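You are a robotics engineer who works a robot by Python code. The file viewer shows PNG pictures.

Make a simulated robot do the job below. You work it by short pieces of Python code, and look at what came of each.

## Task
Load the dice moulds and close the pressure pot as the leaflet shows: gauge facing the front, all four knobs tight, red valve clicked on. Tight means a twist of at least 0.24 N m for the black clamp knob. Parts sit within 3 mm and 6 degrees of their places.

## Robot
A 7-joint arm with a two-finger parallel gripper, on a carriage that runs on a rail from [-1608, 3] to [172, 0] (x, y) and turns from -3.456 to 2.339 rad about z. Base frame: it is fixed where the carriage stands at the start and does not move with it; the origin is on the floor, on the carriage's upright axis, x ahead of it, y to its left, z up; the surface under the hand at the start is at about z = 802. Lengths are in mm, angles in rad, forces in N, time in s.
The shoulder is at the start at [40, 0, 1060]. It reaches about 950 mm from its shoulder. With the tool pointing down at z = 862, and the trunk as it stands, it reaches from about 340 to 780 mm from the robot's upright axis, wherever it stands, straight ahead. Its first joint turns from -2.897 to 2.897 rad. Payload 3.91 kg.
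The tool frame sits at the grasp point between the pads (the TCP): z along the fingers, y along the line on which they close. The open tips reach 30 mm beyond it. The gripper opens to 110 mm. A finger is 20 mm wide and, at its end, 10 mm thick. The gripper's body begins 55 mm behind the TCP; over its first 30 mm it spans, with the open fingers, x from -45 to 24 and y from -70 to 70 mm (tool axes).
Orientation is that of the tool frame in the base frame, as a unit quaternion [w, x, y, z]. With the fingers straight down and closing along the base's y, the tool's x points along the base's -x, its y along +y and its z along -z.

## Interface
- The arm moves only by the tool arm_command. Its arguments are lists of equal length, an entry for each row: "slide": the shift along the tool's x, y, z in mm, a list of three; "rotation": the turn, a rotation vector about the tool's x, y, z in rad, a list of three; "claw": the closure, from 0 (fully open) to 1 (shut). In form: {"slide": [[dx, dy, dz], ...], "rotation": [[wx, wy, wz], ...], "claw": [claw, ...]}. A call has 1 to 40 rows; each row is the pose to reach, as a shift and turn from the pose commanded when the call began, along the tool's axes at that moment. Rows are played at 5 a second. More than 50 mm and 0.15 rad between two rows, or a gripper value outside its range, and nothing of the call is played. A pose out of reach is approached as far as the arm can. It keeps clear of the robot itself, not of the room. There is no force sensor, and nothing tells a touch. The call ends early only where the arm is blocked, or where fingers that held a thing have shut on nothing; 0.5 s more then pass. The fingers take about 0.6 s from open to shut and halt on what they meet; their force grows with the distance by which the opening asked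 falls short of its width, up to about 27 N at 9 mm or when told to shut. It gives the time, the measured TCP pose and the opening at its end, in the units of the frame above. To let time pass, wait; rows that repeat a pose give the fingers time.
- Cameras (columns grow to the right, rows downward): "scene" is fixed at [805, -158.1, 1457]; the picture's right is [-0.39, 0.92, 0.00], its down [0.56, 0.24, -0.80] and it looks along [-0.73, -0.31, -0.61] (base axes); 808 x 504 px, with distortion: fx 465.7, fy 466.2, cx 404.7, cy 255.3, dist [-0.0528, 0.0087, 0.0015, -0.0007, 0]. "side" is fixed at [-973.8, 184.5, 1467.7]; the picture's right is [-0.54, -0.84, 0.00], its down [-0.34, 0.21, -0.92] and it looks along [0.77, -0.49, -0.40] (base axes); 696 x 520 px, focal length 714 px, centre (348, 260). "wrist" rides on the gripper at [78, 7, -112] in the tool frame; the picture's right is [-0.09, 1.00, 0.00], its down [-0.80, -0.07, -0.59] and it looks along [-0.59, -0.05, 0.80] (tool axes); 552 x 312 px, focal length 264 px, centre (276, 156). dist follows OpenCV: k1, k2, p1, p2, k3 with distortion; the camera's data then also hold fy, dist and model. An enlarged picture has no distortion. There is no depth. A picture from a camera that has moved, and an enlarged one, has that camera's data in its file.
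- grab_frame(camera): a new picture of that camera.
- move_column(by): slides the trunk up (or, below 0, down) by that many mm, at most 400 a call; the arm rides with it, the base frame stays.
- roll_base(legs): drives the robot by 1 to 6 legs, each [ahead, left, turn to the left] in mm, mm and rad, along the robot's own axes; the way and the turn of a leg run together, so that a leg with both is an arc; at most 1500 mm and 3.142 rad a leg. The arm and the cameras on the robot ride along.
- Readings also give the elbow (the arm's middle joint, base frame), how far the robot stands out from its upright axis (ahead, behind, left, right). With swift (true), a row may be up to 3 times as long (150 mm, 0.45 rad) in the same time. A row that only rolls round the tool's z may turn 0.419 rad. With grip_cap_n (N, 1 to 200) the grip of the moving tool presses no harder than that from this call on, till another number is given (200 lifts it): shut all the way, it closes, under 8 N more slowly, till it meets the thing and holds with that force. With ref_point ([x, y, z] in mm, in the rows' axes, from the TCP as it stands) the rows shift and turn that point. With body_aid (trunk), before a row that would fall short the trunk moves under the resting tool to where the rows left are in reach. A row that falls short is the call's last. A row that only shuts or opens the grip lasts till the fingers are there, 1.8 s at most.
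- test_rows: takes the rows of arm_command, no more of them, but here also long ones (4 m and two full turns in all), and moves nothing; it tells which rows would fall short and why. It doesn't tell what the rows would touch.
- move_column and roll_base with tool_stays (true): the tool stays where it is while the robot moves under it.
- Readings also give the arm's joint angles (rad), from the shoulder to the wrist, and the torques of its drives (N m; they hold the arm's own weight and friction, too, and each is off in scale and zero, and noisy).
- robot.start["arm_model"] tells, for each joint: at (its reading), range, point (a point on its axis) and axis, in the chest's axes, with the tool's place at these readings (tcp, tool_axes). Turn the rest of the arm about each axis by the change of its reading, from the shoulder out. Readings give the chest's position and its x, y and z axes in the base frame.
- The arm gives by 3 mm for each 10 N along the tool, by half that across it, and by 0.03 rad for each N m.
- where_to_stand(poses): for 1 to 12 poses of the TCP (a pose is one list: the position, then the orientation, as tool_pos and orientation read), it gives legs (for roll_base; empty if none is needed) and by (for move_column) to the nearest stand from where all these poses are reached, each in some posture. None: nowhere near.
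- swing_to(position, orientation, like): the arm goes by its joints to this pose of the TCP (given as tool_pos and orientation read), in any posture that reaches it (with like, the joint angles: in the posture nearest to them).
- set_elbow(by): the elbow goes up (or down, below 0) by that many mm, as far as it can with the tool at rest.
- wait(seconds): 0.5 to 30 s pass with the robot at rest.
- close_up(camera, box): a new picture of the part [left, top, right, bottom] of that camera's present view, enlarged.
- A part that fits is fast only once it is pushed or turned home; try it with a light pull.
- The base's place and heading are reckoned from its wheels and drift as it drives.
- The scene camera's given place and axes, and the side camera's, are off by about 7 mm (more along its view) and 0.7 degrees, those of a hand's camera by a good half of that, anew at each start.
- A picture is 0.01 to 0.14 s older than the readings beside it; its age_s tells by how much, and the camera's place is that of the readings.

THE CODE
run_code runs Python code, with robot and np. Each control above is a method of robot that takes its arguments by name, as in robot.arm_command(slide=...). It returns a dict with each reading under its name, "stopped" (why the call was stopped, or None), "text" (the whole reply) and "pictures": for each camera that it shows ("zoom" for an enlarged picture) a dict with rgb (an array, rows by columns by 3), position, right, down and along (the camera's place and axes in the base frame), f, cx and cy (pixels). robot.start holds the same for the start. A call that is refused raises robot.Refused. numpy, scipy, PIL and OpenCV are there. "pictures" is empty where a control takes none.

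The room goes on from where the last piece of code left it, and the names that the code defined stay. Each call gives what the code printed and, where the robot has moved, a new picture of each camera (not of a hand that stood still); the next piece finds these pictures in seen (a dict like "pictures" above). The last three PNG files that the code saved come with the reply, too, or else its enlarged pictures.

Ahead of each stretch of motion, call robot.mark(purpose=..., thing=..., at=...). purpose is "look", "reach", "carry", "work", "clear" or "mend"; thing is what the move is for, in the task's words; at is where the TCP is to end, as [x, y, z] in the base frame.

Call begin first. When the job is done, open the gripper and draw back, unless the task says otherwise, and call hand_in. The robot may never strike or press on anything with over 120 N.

Request:
begin()

```text
The code runs in /workdir/runs/start0.
time: 0.0
tool_pos: [-221.9, -336.1, 1196.8]
orientation: [0.001, 0.0, 1.0, 0.0]
finger_gap: 109.8
joint angles: [1.34, 0.122, -0.977, 1.7, 0.103, 1.374, -2.334]
joint torques: [0.18, -7.51, -0.94, -7.33, -0.04, -0.07, -0.09]
elbow: [27.2, -69.7, 1434.9]
trunk travel left (down, up): [-505.0, 85.0]
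robot x, y, heading: [-2.3, -1.9, -0.002]
stands out: [382.0, 1818.0, 220.0, 406.0]
chest position: [0.6, -1.2, 1060.5]
chest axes: [[1.0, 0.0, 0.0], [0.0, 1.0, 0.0], [0.0, 0.0, 1.0]]
at 0 s; pictures: scene, wrist, side
```

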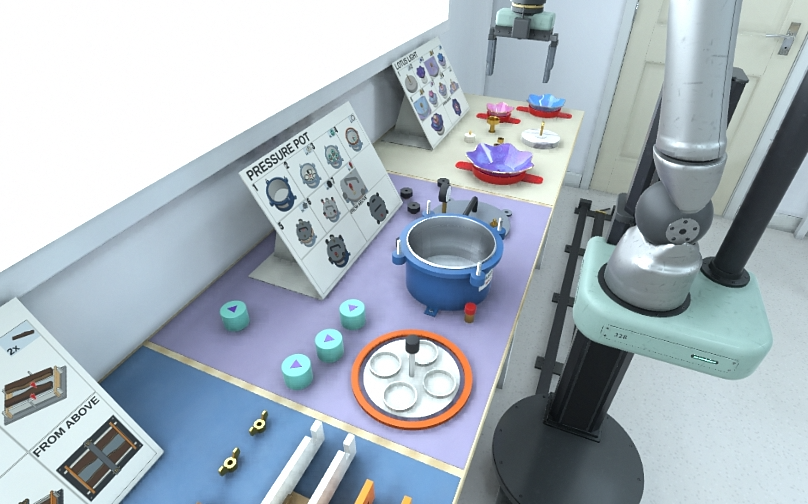

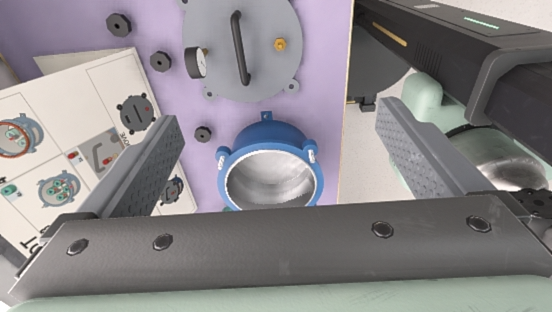

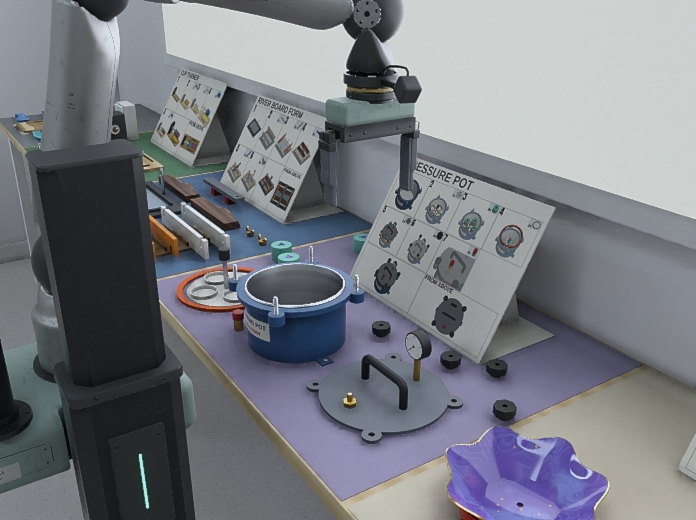

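```python
from PIL import Image
import cv2, json
print({k:(v if k!='pictures' else None) for k,v in robot.start.items()})
def save(p,name,scale=1):
    im=Image.fromarray(np.asarray(p['rgb']).astype(np.uint8))
    if scale!=1: im=im.resize((int(im.width*scale),int(im.height*scale)),Image.LANCZOS)
    im.save(name); return im
r=robot.close_up(camera='scene',box=[230,90,410,305]); z=r['pictures']['zoom']; print({k:v for k,v in z.items() if k!='rgb'}, z['rgb'].shape); save(z,'a.png')
r=robot.close_up(camera='side',box=[345,150,565,370]); z=r['pictures']['zoom']; save(z,'b.png')
```

```text
{'stopped': None, 'text': 'time: 0.0\ntool_pos: [-221.9, -336.1, 1196.8]\norientation: [0.001, 0.0, 1.0, 0.0]\nfinger_gap: 109.8\njoint angles: [1.34, 0.122, -0.977, 1.7, 0.103, 1.374, -2.334]\njoint torques: [0.18, -7.51, -0.94, -7.33, -0.04, -0.07, -0.09]\nelbow: [27.2, -69.7, 1434.9]\ntrunk travel left (down, up): [-505.0, 85.0]\nrobot x, y, heading: [-2.3, -1.9, -0.002]\nstands out: [382.0, 1818.0, 220.0, 406.0]\nchest position: [0.6, -1.2, 1060.5]\nchest axes: [[1.0, 0.0, 0.0], [0.0, 1.0, 0.0], [0.0, 0.0, 1.0]]', 'time': 0.0, 'tool_pos': [-221.9, -336.1, 1196.8], 'orientation': [0.001, 0.0, 1.0, 0.0], 'finger_gap': 109.8, 'joint angles': [1.34, 0.122, -0.977, 1.7, 0.103, 1.374, -2.334], 'joint torques': [0.18, -7.51, -0.94, -7.33, -0.04, -0.07, -0.09], 'elbow': [27.2, -69.7, 1434.9], 'trunk travel left (down, up)': [-505.0, 85.0], 'robot x, y, heading': [-2.3, -1.9, -0.002], 'stands out': [382.0, 1818.0, 220.0, 406.0], 'chest position': [0.6, -1.2, 1060.5], 'chest axes': [[1.0, 0.0, 0.0], [0.0, 1.0, 0.0], [0.0, 0.0, 1.0]], 'pictures': None, 'arm_model': {'at': [1.33989, 0.12217, -0.97704, 1.69995, 0.10315, 1.37392, -2.33403], 'range': [[-2.86234, 2.86234], [-1.46608, 2.05949], [-2.56563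, 2.56563], [0.03491, 2.56563], [-2.86234, 2.86234], [-2.00713, 2.00713], [-3.00197, 3.00197]], 'point': [[40.0, 0.0, -160.0], [40.0, 0.0, 0.0], [43.2, -13.5, 113.2], [24.9, -72.7, 374.6], [-55.4, -162.3, 389.0], [-221.4, -335.9, 341.1], [-221.4, -335.9, 271.1]], 'axis': [[0.0, 0.0, -1.0], [0.9735, 0.2288, 0.0], [0.0279, -0.1186, 0.9926], [0.7329, -0.6728, -0.101], [-0.6777, -0.7089, -0.1954], [0.7228, -0.6911, 0.0], [-0.0001, -0.0001, -1.0]], 'slides': [False, False, False, False, False, False, False], 'tcp': [-221.4, -335.9, 136.1], 'tool_axes': [[-1.0, -0.0003, 0.0001], [-0.0003, 1.0, -0.0001], [-0.0001, -0.0001, -1.0]]}}
{'position': array([ 805. , -158.1, 1457. ]), 'right': array([-0.3907,  0.9205,  0.    ]), 'down': array([ 0.5571,  0.2364, -0.7961]), 'along': array([-0.7328, -0.311 , -0.6052]), 'f': 1084.0, 'cx': 603.7, 'cy': 390.4, 'age_s': 0.037} (507, 808, 3)
at 0 s; pictures: a.png, b.png
```

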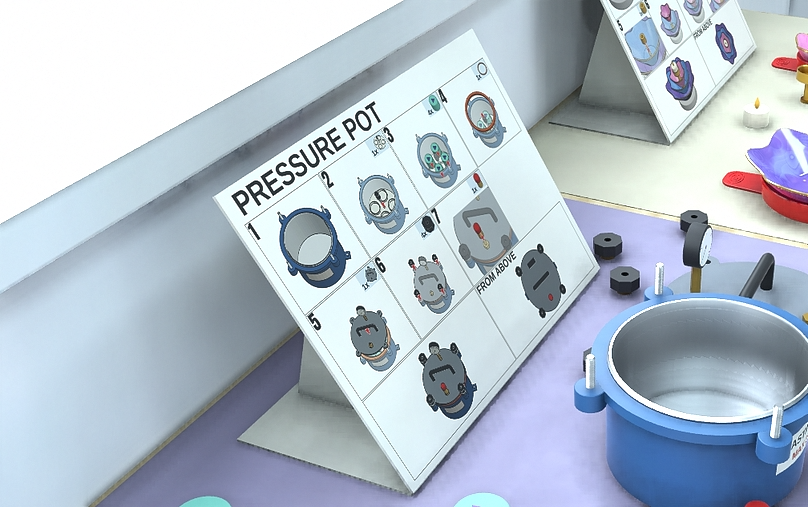

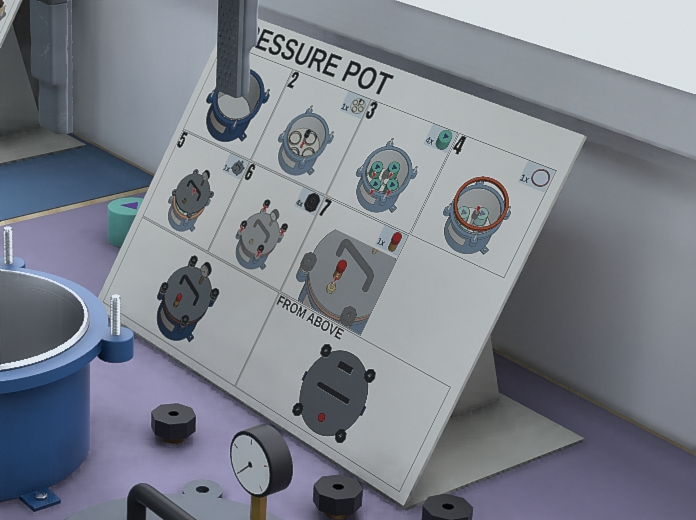

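```python
def cu(cam,box,name=None):
    z=robot.close_up(camera=cam,box=box)['pictures']['zoom']
    if name: save(z,name)
    return z
z1=cu('side',[410,175,520,255],'a.png')
z2=cu('side',[385,205,495,295],'b.png')
z3=cu('side',[365,250,485,345],'c.png')
```

```text
at 0 s; pictures: a.png, b.png, c.png
```

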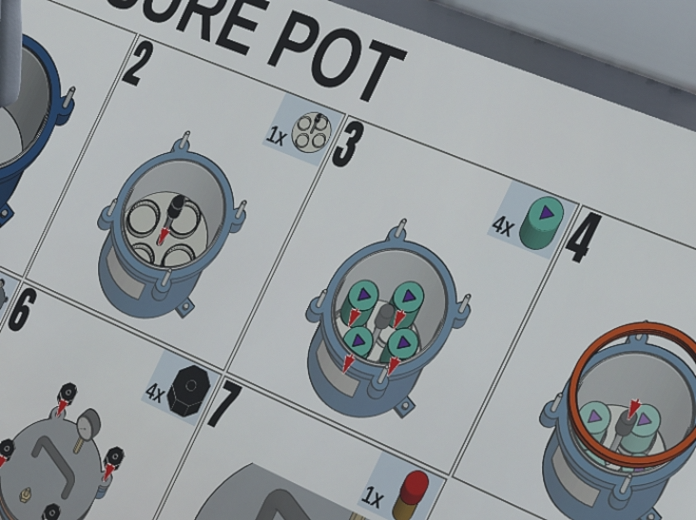

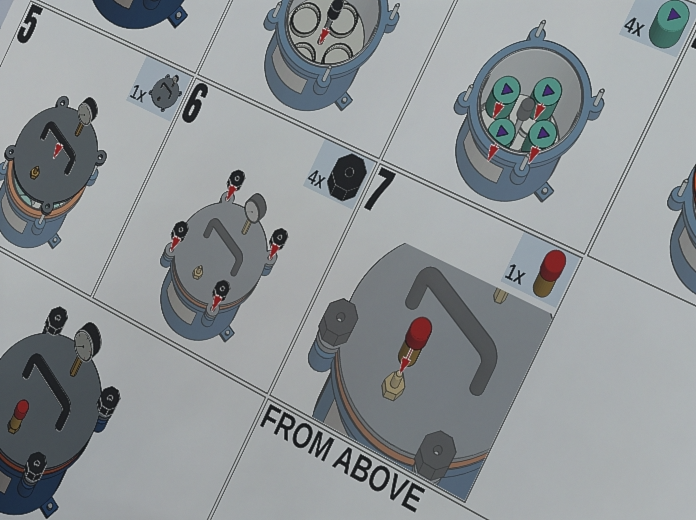

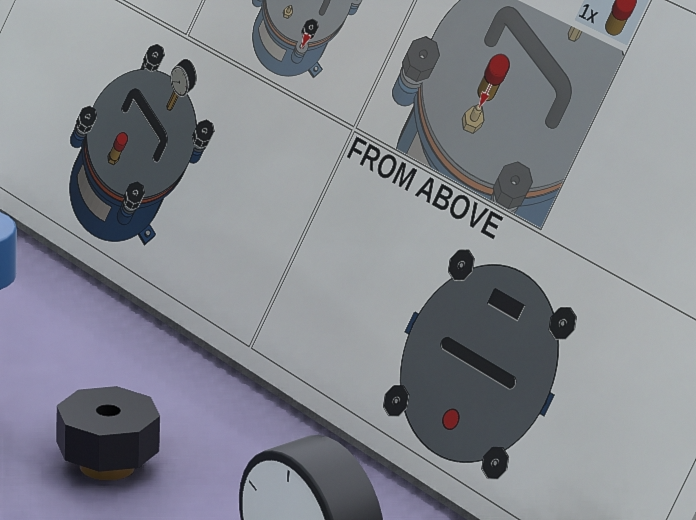

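```python
S1=cu('scene',[340,310,490,440],'a.png')
S2=cu('scene',[380,170,530,330],'b.png')
S3=cu('scene',[210,285,380,400],'c.png')
```

```text
at 0 s; pictures: a.png, b.png, c.png
```

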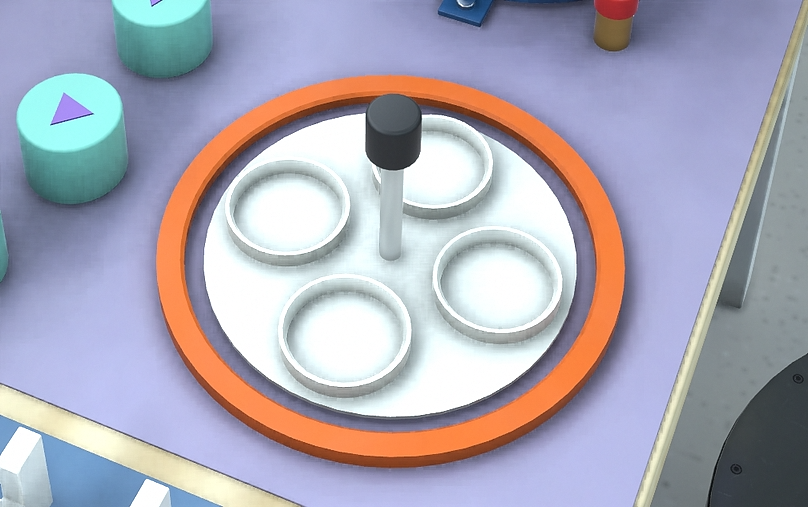

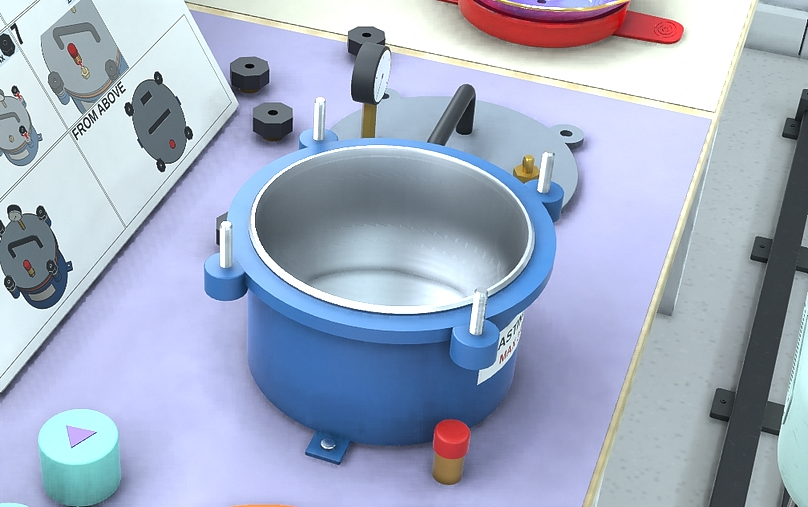

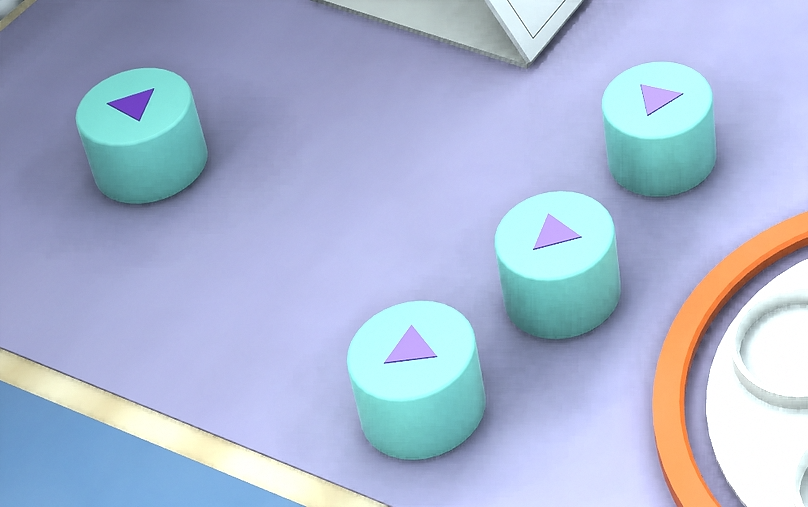

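```python
D1=cu('side',[170,230,310,340],'d.png')
D2=cu('side',[225,240,385,370],'e.png')
D3=cu('side',[300,310,530,450],'f.png')
```

```text
at 0 s; pictures: d.png, e.png, f.png
```

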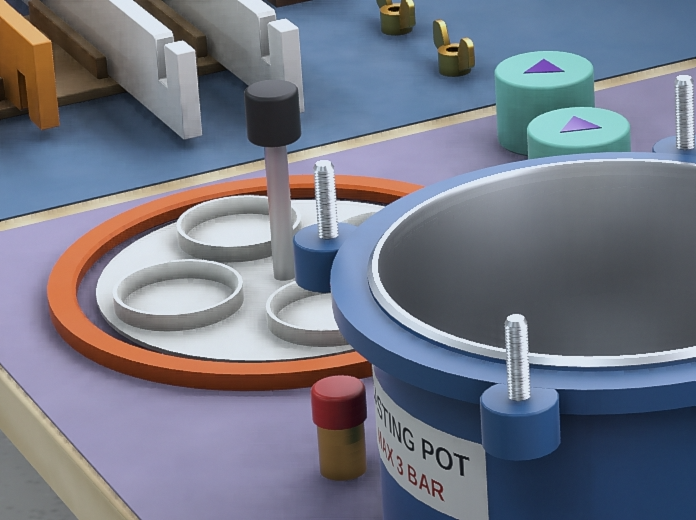

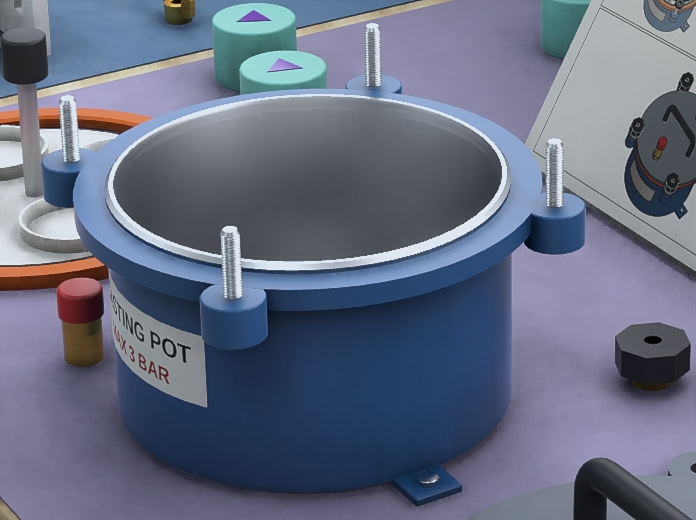

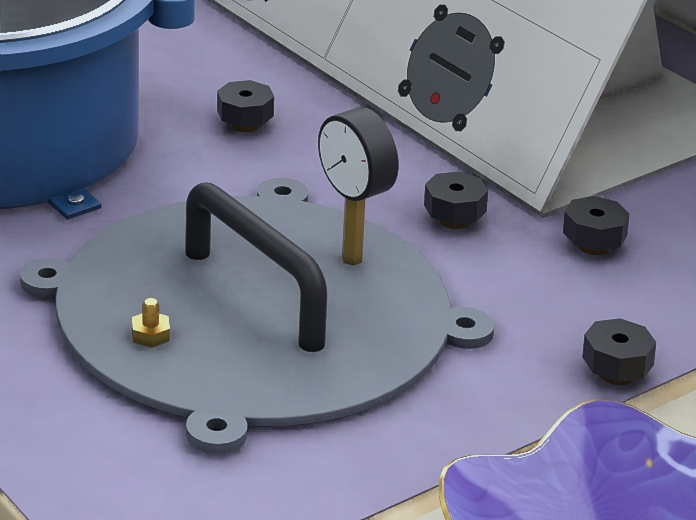

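```python
W0=robot.grab_frame(camera='wrist')['pictures']['wrist']
print({k:v for k,v in W0.items() if k!='rgb'})
for c in ['scene','side']:
    print({k:v for k,v in robot.start['pictures'][c].items() if k!='rgb'})
W1=cu('wrist',[170,0,320,110],'a.png')
W2=cu('wrist',[190,105,340,215],'b.png')
W3=cu('wrist',[90,0,230,150],'c.png')
for z in (W1,W2,W3): print({k:v for k,v in z.items() if k!='rgb'}, z['rgb'].shape)
```

```text
{'position': array([-301.3, -330.5, 1307.9]), 'right': array([ 8.780e-02,  9.961e-01, -9.000e-04]), 'down': array([ 0.8009, -0.0701,  0.5946]), 'along': array([ 0.5923, -0.0529, -0.8039]), 'f': 264.0, 'cx': 276.0, 'cy': 156.0, 'age_s': 0.052}
{'position': array([ 805. , -158.1, 1457. ]), 'right': array([-0.3907,  0.9205,  0.    ]), 'down': array([ 0.5571,  0.2364, -0.7961]), 'along': array([-0.7328, -0.311 , -0.6052]), 'f': 465.7, 'cx': 404.7, 'cy': 255.3, 'fy': 466.2, 'dist': array([-0.0528,  0.0087,  0.0015, -0.0007,  0.    ]), 'model': 'radial', 'age_s': 0.037}
{'position': array([-973.8,  184.5, 1467.7]), 'right': array([-0.5384, -0.8427,  0.    ]), 'down': array([-0.336 ,  0.2147, -0.9171]), 'along': array([ 0.7728, -0.4937, -0.3987]), 'f': 714.3, 'cx': 348.0, 'cy': 260.0, 'age_s': 0.048}
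{'position': array([-301.3, -330.5, 1307.9]), 'right': array([ 8.780e-02,  9.961e-01, -9.000e-04]), 'down': array([ 0.8009, -0.0701,  0.5946]), 'along': array([ 0.5923, -0.0529, -0.8039]), 'f': 748.9, 'cx': 363.9, 'cy': 442.5, 'age_s': 0.052} (312, 552, 3)
{'position': array([-301.3, -330.5, 1307.9]), 'right': array([ 8.780e-02,  9.961e-01, -9.000e-04]), 'down': array([ 0.8009, -0.0701,  0.5946]), 'along': array([ 0.5923, -0.0529, -0.8039]), 'f': 748.9, 'cx': 307.2, 'cy': 144.7, 'age_s': 0.052} (312, 552, 3)
{'position': array([-301.3, -330.5, 1307.9]), 'right': array([ 8.780e-02,  9.961e-01, -9.000e-04]), 'down': array([ 0.8009, -0.0701,  0.5946]), 'along': array([ 0.5923, -0.0529, -0.8039]), 'f': 549.2, 'cx': 517.3, 'cy': 324.5, 'age_s': 0.052} (312, 552, 3)
at 0 s; pictures: a.png, b.png, c.png
```

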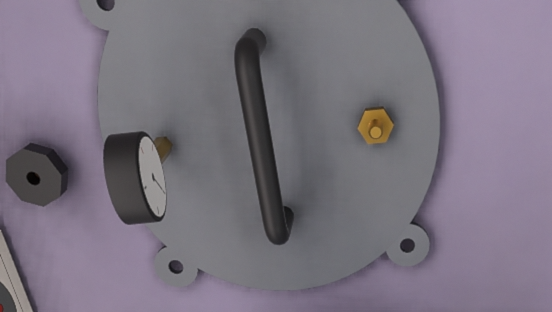

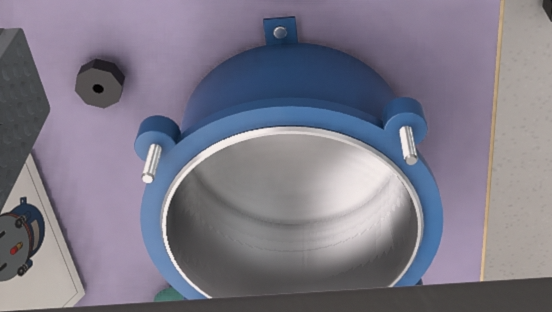

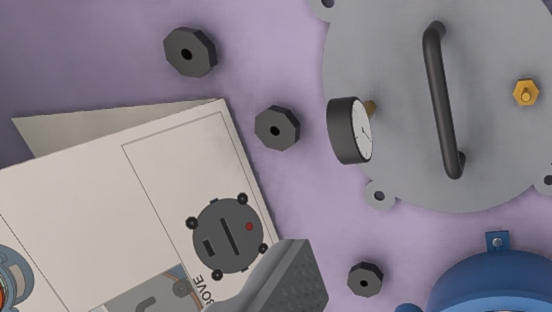

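```python
from scipy.spatial.transform import Rotation as Rot
from scipy.optimize import least_squares
np.set_printoptions(precision=2,suppress=True,linewidth=150)
def Rm(p):
    M=np.array([p['right'],p['down'],p['along']],float).T
    U,_,V=np.linalg.svd(M); return U@V
def ray(p,u,v):
    d=Rm(p)@np.array([(u-p['cx'])/p['f'],(v-p['cy'])/p['f'],1.]); return np.array(p['position'],float),d/np.linalg.norm(d)
def proj(p,X):
    q=(np.asarray(X,float)-p['position'])@Rm(p)
    return np.stack([p['cx']+p['f']*q[...,0]/q[...,2],p['cy']+p['f']*q[...,1]/q[...,2]],-1)
def onz(p,u,v,z):
    o,d=ray(p,u,v); return o+d*(z-o[2])/d[2]
def tri(*obs):
    A=np.zeros((3,3));b=np.zeros(3);rs=[ray(*o) for o in obs]
    for o,d in rs:
        M=np.eye(3)-np.outer(d,d);A+=M;b+=M@o
    X=np.linalg.solve(A,b)
    return X,[round(float(np.linalg.norm(np.cross(X-o,d))),2) for o,d in rs]
print('stud--',tri((S2,320,100),(D2,555,141),(W2,148,178)))
print('stud-+',tri((S2,548,154),(D2,230,229),(W2,411,160)))
print('stud++',tri((S2,480,291),(D2,68,98)))
print('stud+-',tri((S2,226,223),(D2,373,25)))
print('valve',tri((S2,452,430),(D2,80,285)))
print('rack knob',tri((S1,393,112),(D1,272,89)))
print('nipple',tri((S2,529,157),(D3,150,300),(W1,376,132)))
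print('knob',tri((S2,273,112),(D3,456,187),(W3,275,131)))
print('knob',tri((S2,250,67),(D3,597,212),(W3,186,54)))
print('knob',tri((S2,367,35),(D3,620,338)))
print('knob',tri((D3,245,93),(W3,363,283)))
print('mould',tri((S3,411,347),(D1,544,68)))
print('mould',tri((S3,555,233),(D1,579,125)))
for u,v in [(658,98),(134,104)]: print(onz(S3,u,v,838))
```

```text
stud-- (array([ -14.92, -451.22,  941.18]), [1.78, 4.87, 5.32])
stud-+ (array([ -12.14, -289.79,  938.7 ]), [1.9, 3.08, 1.71])
stud++ (array([ 146.28, -288.72,  939.58]), [3.46, 3.46])
stud+- (array([ 144.42, -448.05,  941.44]), [3.22, 3.22])
valve (array([ 156.  , -292.87,  837.75]), [3.9, 3.9])
rack knob (array([ 327.77, -343.56,  895.35]), [4.53, 4.53])
nipple (array([-179.47, -331.21,  827.67]), [1.21, 4.5, 3.57])
knob (array([-170.25, -547.03,  823.61]), [1.1, 6.32, 6.7])
knob (array([-234.8 , -595.51,  823.79]), [1.92, 6.27, 7.95])
knob (array([-327.79, -517.07,  822.84]), [1.81, 1.81])
knob (array([  -1.56, -517.55,  812.16]), [5.5, 5.5])
mould (array([ 409.84, -519.79,  839.25]), [5.11, 5.11])
mould (array([ 336.99, -499.68,  839.1 ]), [4.44, 4.44])
[ 246.79 -504.16  838.  ]
[ 339.89 -713.82  838.  ]
at 0 s; pictures: none, as the robot has not moved
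```

```python
LS=cu('scene',[230,90,410,305]); LD=cu('side',[345,150,565,370])
TR=tri((LS,472,30),(LD,585,135)); BR=tri((LS,600,270),(LD,404,504)); BL=tri((LS,414,492),(LD,99,298))
print(TR,BR,BL)
def rect(p,corn_src,corn_p,box,size):
    # corn_p: pixel corners in corn_src (TL,TR,BR,BL)
    pts=np.array([[(u-corn_src['cx'])/corn_src['f']*p['f']+p['cx'],(v-corn_src['cy'])/corn_src['f']*p['f']+p['cy']] for u,v in corn_p],np.float32)
    W,H=380,297
    dst=np.array([[0,0],[W,0],[W,H],[0,H]],np.float32)
    s=size/(box[2]-box[0])
    dst=((dst-np.array(box[:2]))*s).astype(np.float32)
    Hm=cv2.getPerspectiveTransform(pts,dst)
    return cv2.warpPerspective(p['rgb'],Hm,(size,int(s*(box[3]-box[1]))),flags=cv2.INTER_CUBIC)
print(np.linalg.norm(TR[0]-BR[0]),np.linalg.norm(BL[0]-BR[0]))
cs=[(213,196),(472,30),(600,270),(414,492)]
zz=cu('scene',[280,120,380,205])
Image.fromarray(rect(zz,LS,cs,[95,30,380,120],1500)).save('a.png')
TL=TR[0]+BL[0]-BR[0]
print(proj(LD,TL),proj(LD,TR[0]),proj(LD,BL[0]))
cd=[tuple(proj(LD,TL)-proj(LD,TR[0])+np.array([585,135])),(585,135),(404,504),(99,298)]
zz=cu('side',[418,180,545,265])
Image.fromarray(rect(zz,LD,cd,[95,30,380,120],1500)).save('b.png')
Image.fromarray(rect(LD,LD,cd,[0,0,380,297],1200)).save('c.png')
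```

```text
(array([-193.6 , -733.07, 1065.84]), [0.61, 0.61]) (array([-193.41, -585.77,  805.8 ]), [1.12, 1.12]) (array([ 223.45, -585.15,  810.84]), [0.54, 0.54])
298.85806239972993 416.8955658619207
[236.05   1.54] [585.41 134.24] [ 99.42 297.59]
at 0 s; pictures: a.png, b.png, c.png
```

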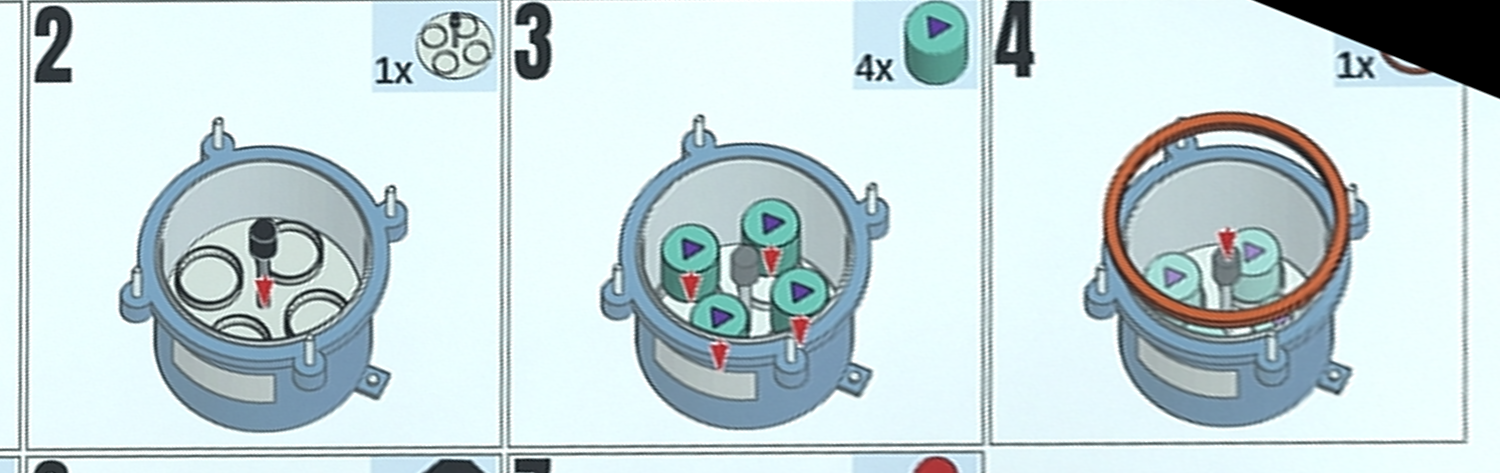

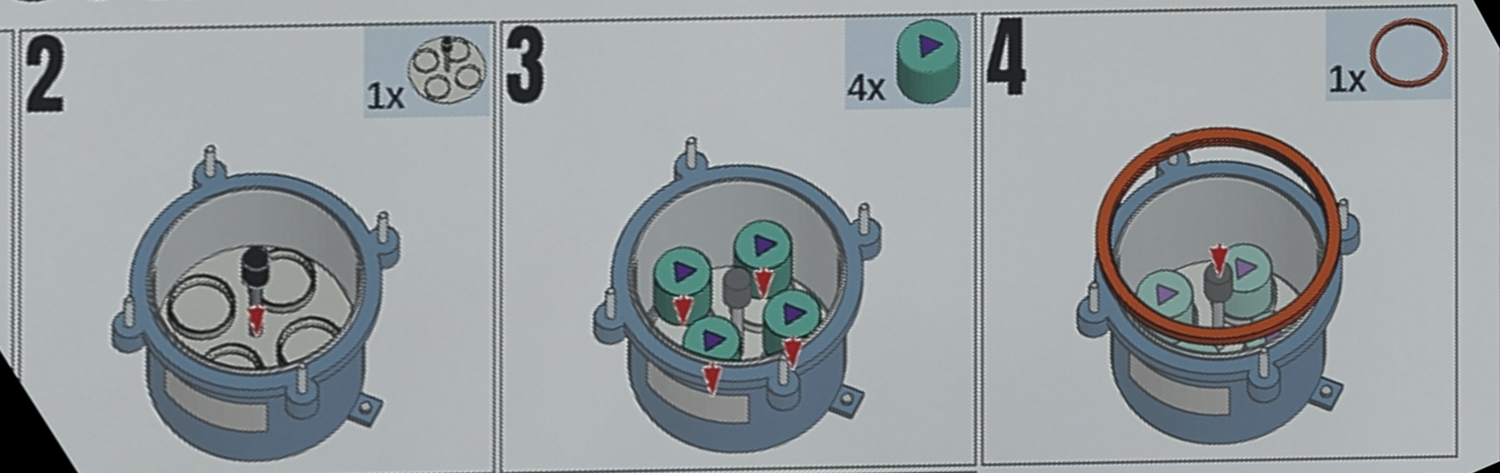

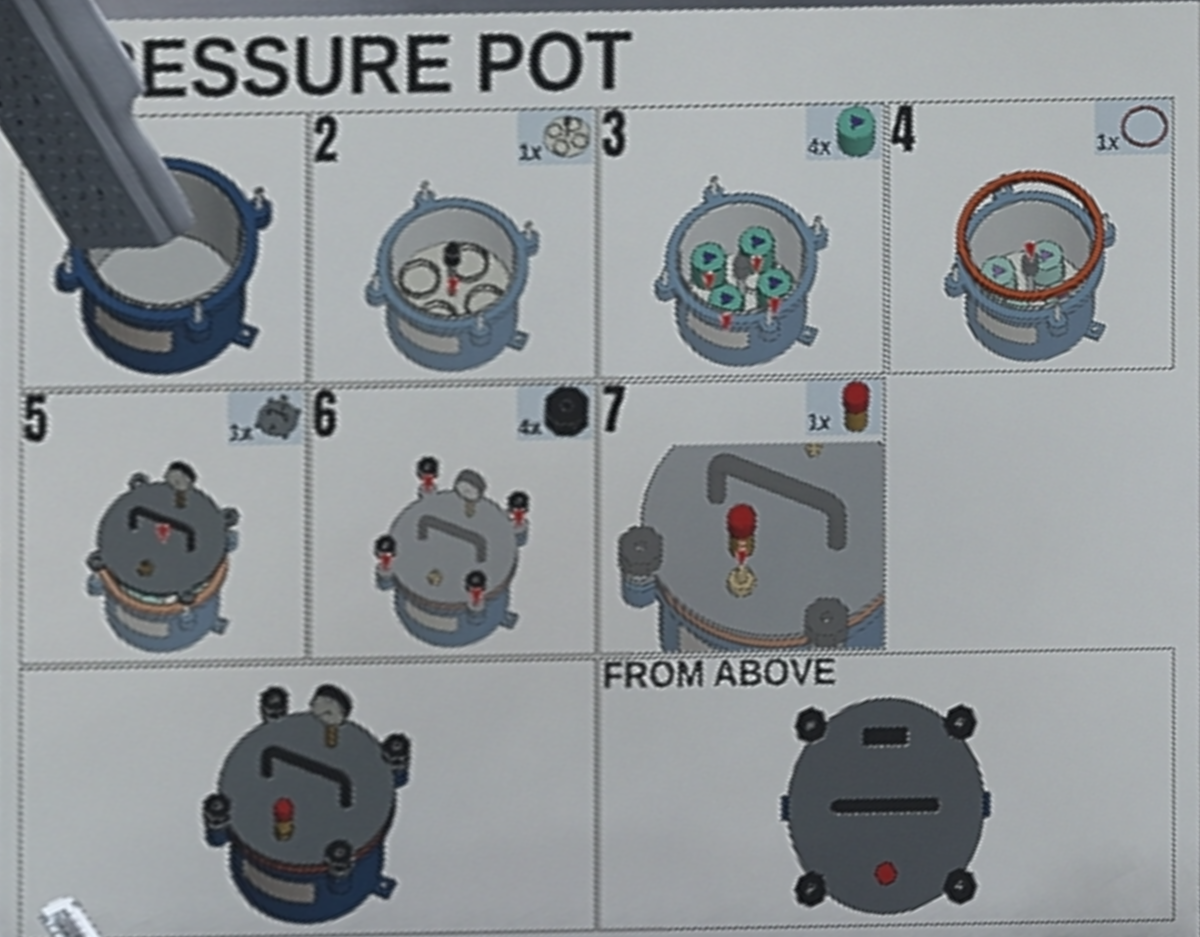

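```python
AM=robot.start['arm_model']
Q0=np.array(AM['at']);QR=np.array(AM['range']);PT=np.array(AM['point']);AX=np.array(AM['axis']);AX/=np.linalg.norm(AX,axis=1)[:,None]
def fk(q,all=False):
    R=np.eye(3);t=np.zeros(3);pts=[];axs=[]
    for i in range(7):
        pts.append(R@PT[i]+t);axs.append(R@AX[i])
        Ri=Rot.from_rotvec(AX[i]*(q[i]-Q0[i])).as_matrix()
        t=R@(PT[i]-Ri@PT[i])+t;R=R@Ri
    p=R@np.array(AM['tcp'])+t;Rt=R@np.array(AM['tool_axes']).T
    return (p,Rt,np.array(pts),np.array(axs)) if all else (p,Rt)
RD=np.diag([-1.,1,-1])
def Ryaw(deg): return Rot.from_euler('z',deg,degrees=True).as_matrix()@RD
def quat(R):
    q=Rot.from_matrix(R).as_quat(); return [float(q[3]),float(q[0]),float(q[1]),float(q[2])]
def Rq(q): return Rot.from_quat([q[1],q[2],q[3],q[0]]).as_matrix()
P={'rack':(328,-344,900),'m1':(410,-520,855),'m4':(340,-714,855),'potF':(66,-322,865),'s-+':(-13,-290,965),'s++':(146,-290,965),'valve':(156,-293,850),'nip':(66,-308,975),'k3':(-235,-595,840),'k4':(-328,-517,840)}
for k,p in P.items():
    r=robot.where_to_stand(poses=[list(p)+quat(Ryaw(y)) for y in (0,90,180,-90)])
    print(k,r['text'])
r=robot.where_to_stand(poses=[list(p)+quat(Ryaw(0)) for p in P.values()]);print(r)
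```

```text
rack legs: []
by: 0.0
m1 legs: [[76.7, -0.1, 0.0]]
by: 0.0
m4 legs: [[176.3, -0.3, 0.0], [0.0, 0.0, -0.524]]
by: 0.0
potF legs: []
by: 0.0
s-+ legs: []
by: 0.0
s++ legs: []
by: 0.0
valve legs: []
by: 0.0
nip legs: []
by: 0.0
k3 legs: [[-223.3, 0.4, 0.0]]
by: 0.0
k4 legs: [[-73.3, 0.1, 0.0]]
by: 0.0
{'stopped': None, 'text': 'legs: None\nby: None', 'legs': None, 'by': None, 'pictures': {}}
at 0 s; pictures: scene, wrist, side
```

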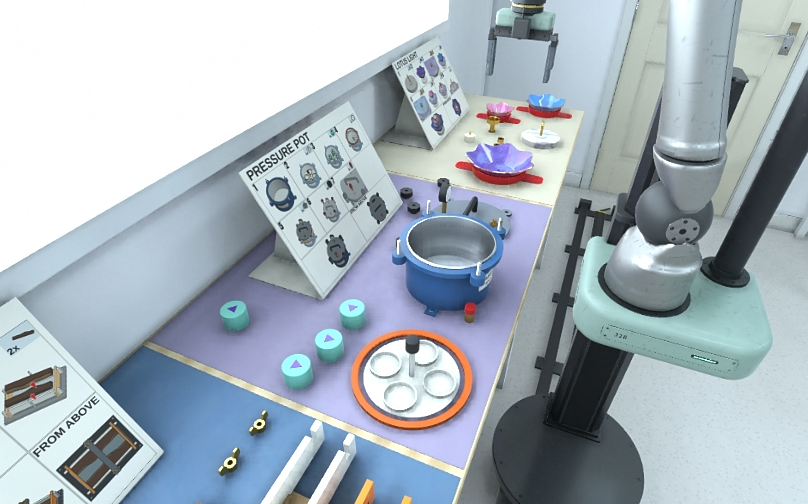

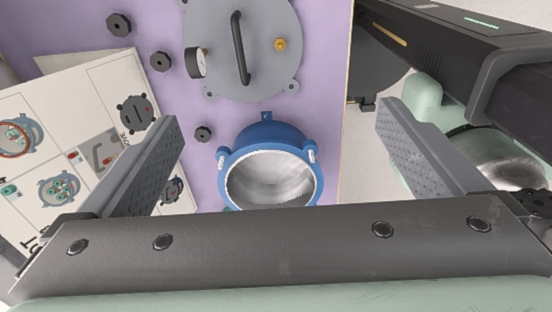

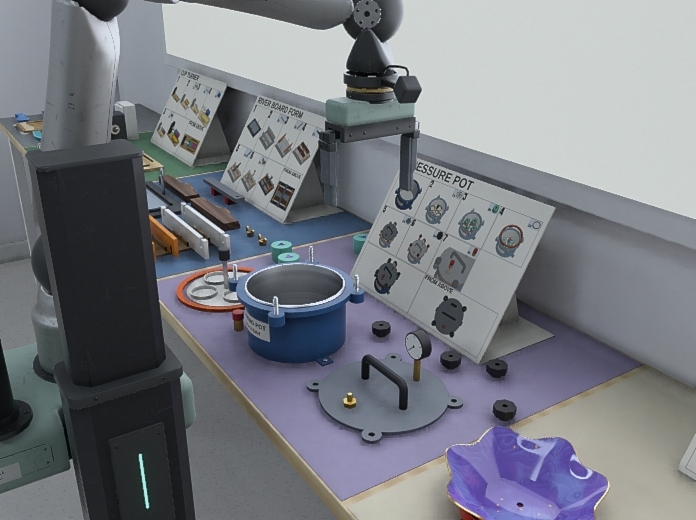

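```python
SZ={'scene':(808,504),'side':(696,520),'wrist':(552,312)}
BASEP={c:robot.start['pictures'][c] for c in ('scene','side')}
def projd(p,X):
    q=(np.asarray(X,float)-p['position'])@Rm(p);x,y=q[0]/q[2],q[1]/q[2]
    if 'dist' in p:
        k1,k2,p1,p2,k3=p['dist'];r2=x*x+y*y;k=1+k1*r2+k2*r2*r2
        x,y=x*k+2*p1*x*y+p2*(r2+2*x*x),y*k+p1*(r2+2*y*y)+2*p2*x*y
    return p['cx']+p['f']*x,p['cy']+p.get('fy',p['f'])*y
def look(cam,X,zoom=6,name=None,scale=1):
    p=BASEP[cam] if cam!='wrist' else robot.grab_frame(camera='wrist')['pictures']['wrist']
    u,v=projd(p,X);W,H=SZ[cam];w,h=W/zoom/2,H/zoom/2
    u=min(max(u,w),W-w);v=min(max(v,h),H-h)
    z=cu(cam,[int(round(u-w)),int(round(v-h)),int(round(u+w)),int(round(v+h))]);z['cam']=cam
    if name: save(z,name,scale)
    return z
SP=look('scene',(66,-370,915),3.6,'a.png',1.6)
DP=look('side',(66,-370,915),4.8,'b.png',1.8)
x=look('side',(-12,-290,925),14,'c.png',1.2)
```

```text
at 0 s; pictures: a.png, b.png, c.png
```

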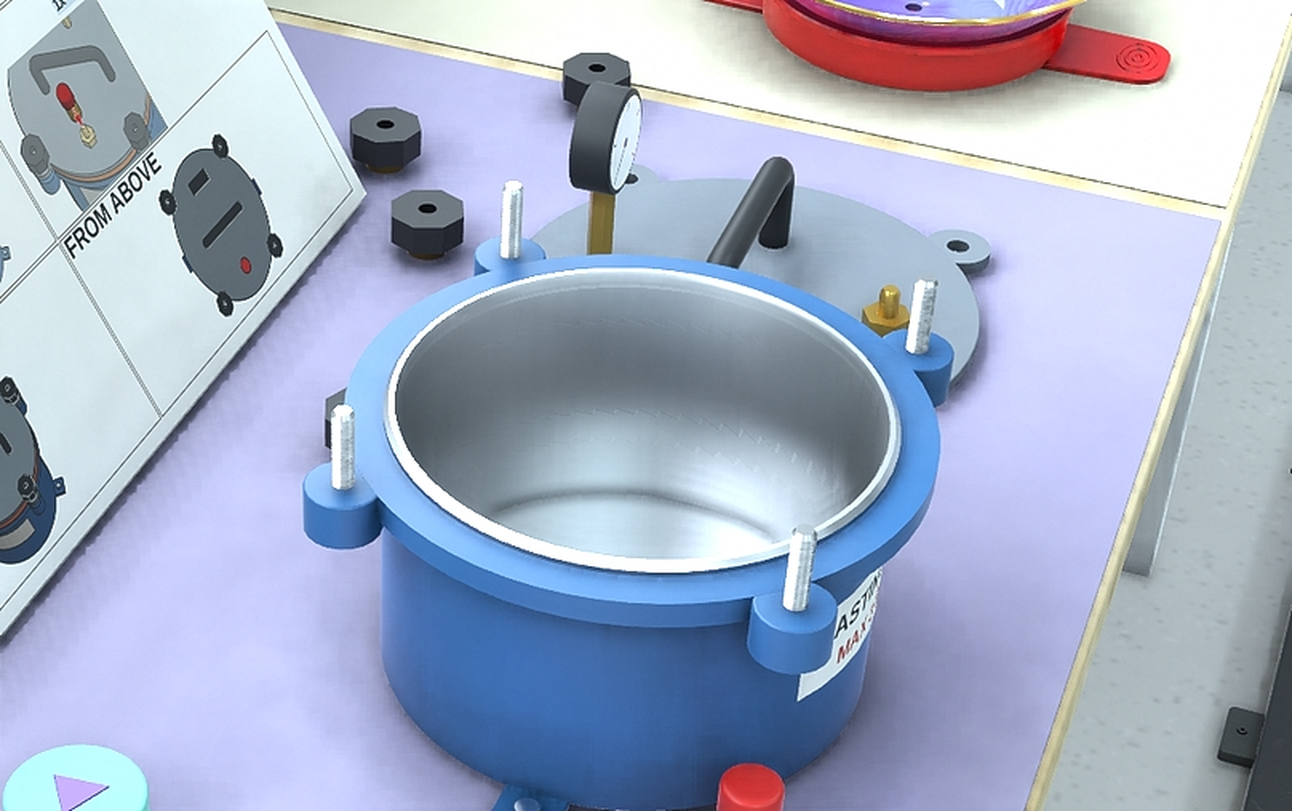

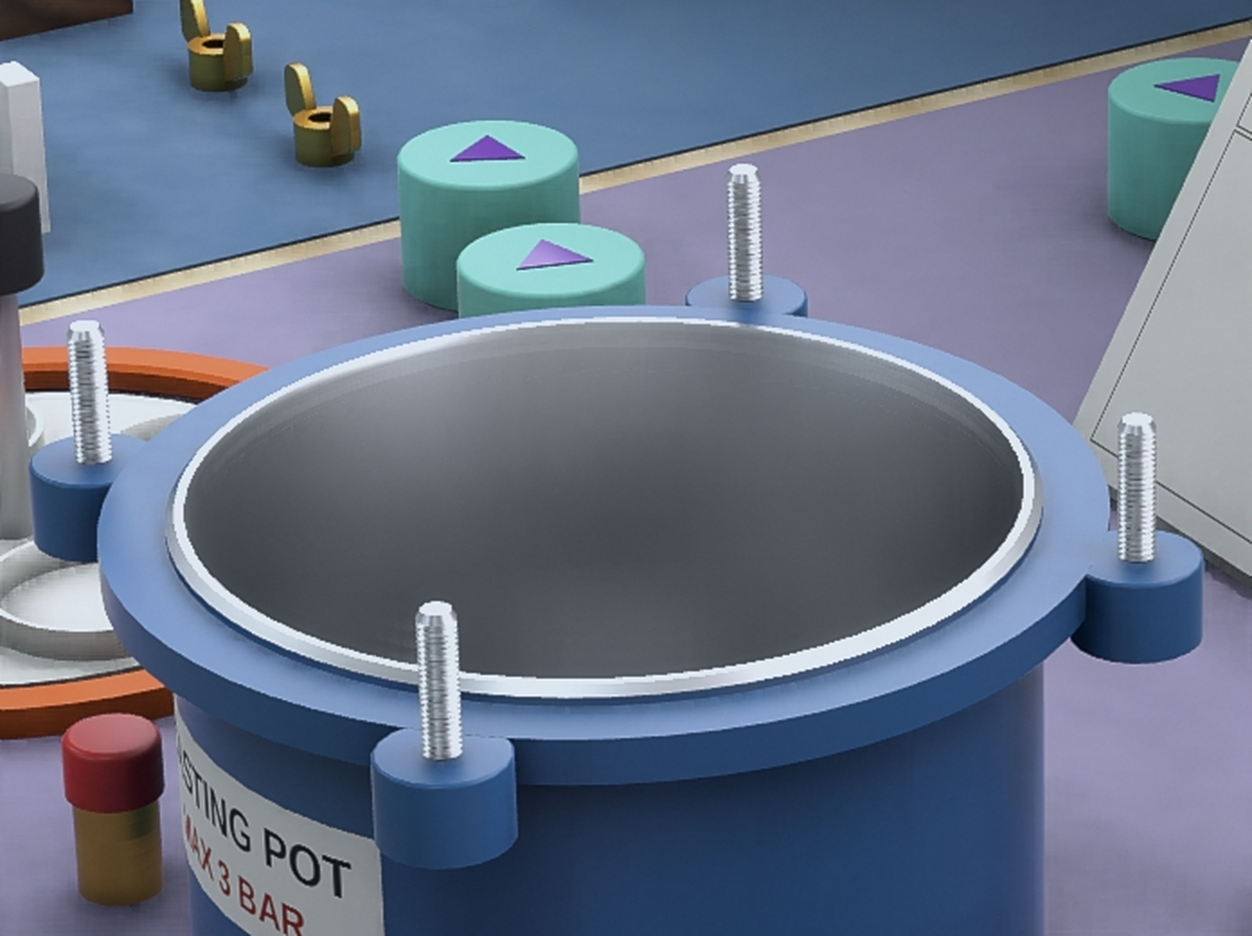

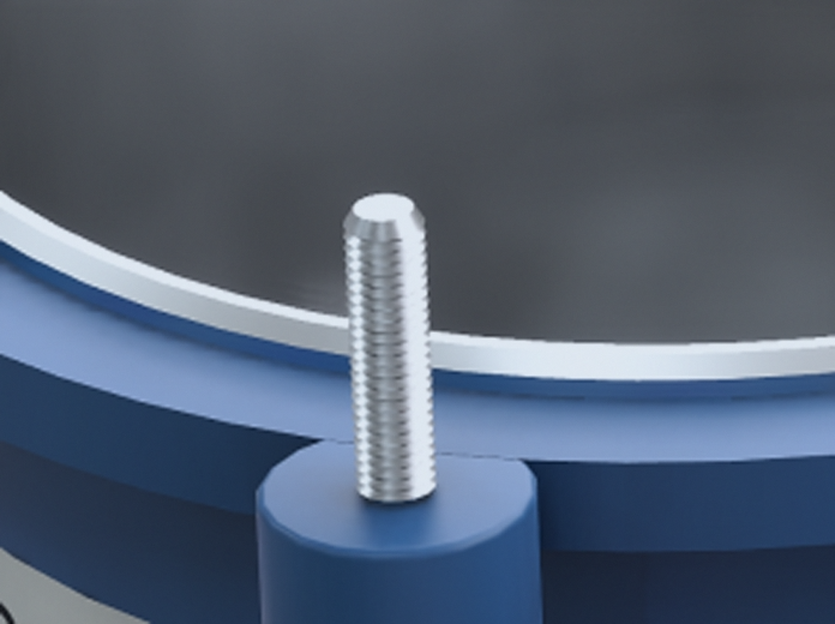

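```python
for z in (S1,S2,S3,LS): z['cam']='scene'
for z in (D1,D2,D3,LD): z['cam']='side'
for z in (W0,W1,W2,W3): z['cam']='wrist'; z['stand']=0
OBS=[]
def ob(n,p,u,v,s=1,sig=1.0): OBS.append((n,p,u/s,v/s,sig))
for n,u,v in [('s--',513,184),('s-+',927,283),('s++',805,529),('s+-',342,408),('k1',428,208.5),('k2',385.5,124.5),('k3',597,68),('h-+',957.5,246),('nip',890,288)]: ob(n,SP,u,v,1.6)
for n,u,v in [('s--',1137,418),('s-+',435.5,607),('s++',85.5,325),('s+-',744,168),('m1',487.5,152),('m2',551,258)]: ob(n,DP,u,v,1.8)
for n,u,v in [('k1',456,187),('k2',597,212),('k3',620.5,338),('k0',245.5,93),('h-+',216.5,425),('h--',466,322.5),('h+-',283,190.5),('h++',47,273),('nip',150.5,300),('screw-',76,197)]: ob(n,D3,u,v)
for n,u,v in [('h+-',175.5,267),('h++',407,245.5),('nip',376,132.5),('k1',33.5,178.5),('h--',105.5,2.5)]: ob(n,W1,u,v)
for n,u,v in [('s--',147.5,178.5),('s-+',411.5,160.5),('k0',98,88.5),('screw-',280,33)]: ob(n,W2,u,v)
ob('k2',W3,186.5,54)
ob('m1',S3,411,348);ob('m2',S3,554.5,233)
ob('rk',S1,393,111,sig=2);ob('rk',D1,272,89,sig=2)
ob('vt',S2,452,430,sig=2);ob('vt',DP,111,730,1.8,sig=2)
ob('TR',LS,472,30,sig=2);ob('TR',LD,585,135,sig=2)
CAL={c:np.zeros(6) for c in ('scene','side','wrist')}; STAND={0:np.zeros(4)}; CUR=0
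def cor(p,cal=None,st=None):
    cal=CAL if cal is None else cal; st=STAND if st is None else st
    c=cal[p['cam']]
    if '_R' not in p: p['_R']=Rm(p)
    R=p['_R'];o=np.array(p['position'],float)+R@c[:3];R=R@Rot.from_rotvec(c[3:]/1000).as_matrix()
    if p['cam']=='wrist':
        s=st[p['stand']];Z=Rot.from_rotvec([0,0,s[3]/1000]).as_matrix();C0=np.array([66,-370,0.])
        o=Z@(o-C0)+C0+s[:3];R=Z@R
    q=dict(p);q.update(position=o,right=R[:,0],down=R[:,1],along=R[:,2]);q.pop('_R');q['cam']=None;return q
def ba(extra=None,verbose=True):
    names=sorted({o[0] for o in OBS});X0=[]
    for n in names: X0.append(tri(*[(cor(o[1]),o[2],o[3]) for o in OBS if o[0]==n])[0])
    sk=[k for k in STAND if k!=CUR]
    x0=np.concatenate([CAL['scene'],CAL['side'],CAL['wrist']]+[STAND[k] for k in sk]+X0)
    pics={id(o[1]):o[1] for o in OBS}
    def un(x):
        cal={'scene':x[:6],'side':x[6:12],'wrist':x[12:18]};st={CUR:np.zeros(4)}
        for i,k in enumerate(sk): st[k]=x[18+4*i:22+4*i]
        return cal,st,dict(zip(names,x[18+4*len(sk):].reshape(-1,3)))
    def res(x):
        cal,st,X=un(x);cp={k:cor(p,cal,st) for k,p in pics.items()};r=[]
        for n,p,u,v,s in OBS: r+=list((proj(cp[id(p)],X[n])-[u,v])/s)
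        for c,k in (('scene',1),('side',1),('wrist',.55)): r+=list(cal[c]/(k*np.array([4,4,7,7,7,7])))
        for k in sk: r+=list(st[k]/np.array([4,3,1,6]))
        if extra: r+=list(extra(X))
        return np.array(r)
    s=least_squares(res,x0,loss='soft_l1');cal,st,X=un(s.x);CAL.update(cal);STAND.update(st)
    if verbose:
        print(CAL,STAND)
        for n in names: print(n,X[n],[tuple(np.round(s.fun[2*i:2*i+2]*o[4],1).tolist()) for i,o in enumerate(OBS) if o[0]==n])
    return X
def extra(X):
    r=[]
    for g in (['s--','s-+','s++','s+-'],['k0','k1','k2','k3'],['h--','h-+','h++','h+-'],['m1','m2']):
        z=np.array([X[n][2] for n in g]);r+=list((z-z.mean())/.15)
    for a in 'sh':
        A,B,C,D=[X[a+k][:2] for k in ('--','+-','++','-+')]
        r+=list((A+C-B-D)/.2);d=C-A;r+=list((np.array([-d[1],d[0]])-(D-B))/.2)
    return r
X=ba(extra)
```

```text
{'scene': array([-1.14, -4.28, -7.07, -0.92,  1.47, -6.73]), 'side': array([ 2.04, -1.04,  0.08,  3.82,  3.54,  0.71]), 'wrist': array([ 1.  , -0.7 ,  6.76,  0.97,  2.62,  1.38])} {0: array([0., 0., 0., 0.])}
TR [-196.44 -738.23 1070.45] [(-0.4, -1.1), (-0.3, 0.7)]
h++ [-101.12 -316.68  812.25] [(0.4, 0.4), (-0.1, -0.2)]
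h+- [ -99.33 -477.21  812.21] [(-0.1, -0.9), (0.1, 0.4)]
h-+ [-261.67 -318.5   812.27] [(-0.1, 1.2), (0.0, 0.3)]
h-- [-259.85 -479.03  812.22] [(-0.6, -0.9), (-0.1, -1.3)]
k0 [ -14.7  -509.97  827.98] [(0.2, -0.0), (0.2, 0.1)]
k1 [-171.33 -546.59  827.97] [(-0.1, -0.1), (0.2, -0.3), (0.3, -0.1)]
k2 [-235.27 -595.07  827.99] [(-0.2, -0.1), (0.2, 0.3), (0.4, 0.2)]
k3 [-330.73 -520.11  827.98] [(0.1, 0.0), (0.0, -0.1)]
m1 [ 409.32 -524.13  842.82] [(-0.1, 0.2), (-0.1, -0.0)]
m2 [ 335.75 -503.79  842.81] [(-0.0, -0.1), (0.0, -0.0)]
nip [-181.17 -332.07  834.43] [(0.5, -0.2), (0.1, 0.3), (-0.4, 0.4)]
rk [ 325.7  -346.99  900.22] [(0.1, 0.1), (0.2, -0.1)]
s++ [ 142.27 -291.18  945.67] [(-0.3, -0.6), (-0.2, -0.9)]
s+- [ 141.92 -451.8   945.77] [(0.1, 0.9), (0.1, 0.4)]
s-+ [ -18.33 -290.83  945.69] [(0.3, -3.2), (-0.1, -0.0), (-0.3, 0.0)]
s-- [ -18.69 -451.45  945.78] [(-0.1, 0.8), (0.2, 0.6), (0.2, 0.2)]
screw- [ -40.4  -371.48  811.79] [(-0.1, -0.0), (-0.1, -0.1)]
vt [ 153.52 -295.5   842.97] [(-0.3, -0.2), (-0.2, 0.1)]
at 0 s; pictures: none, as the robot has not moved
```

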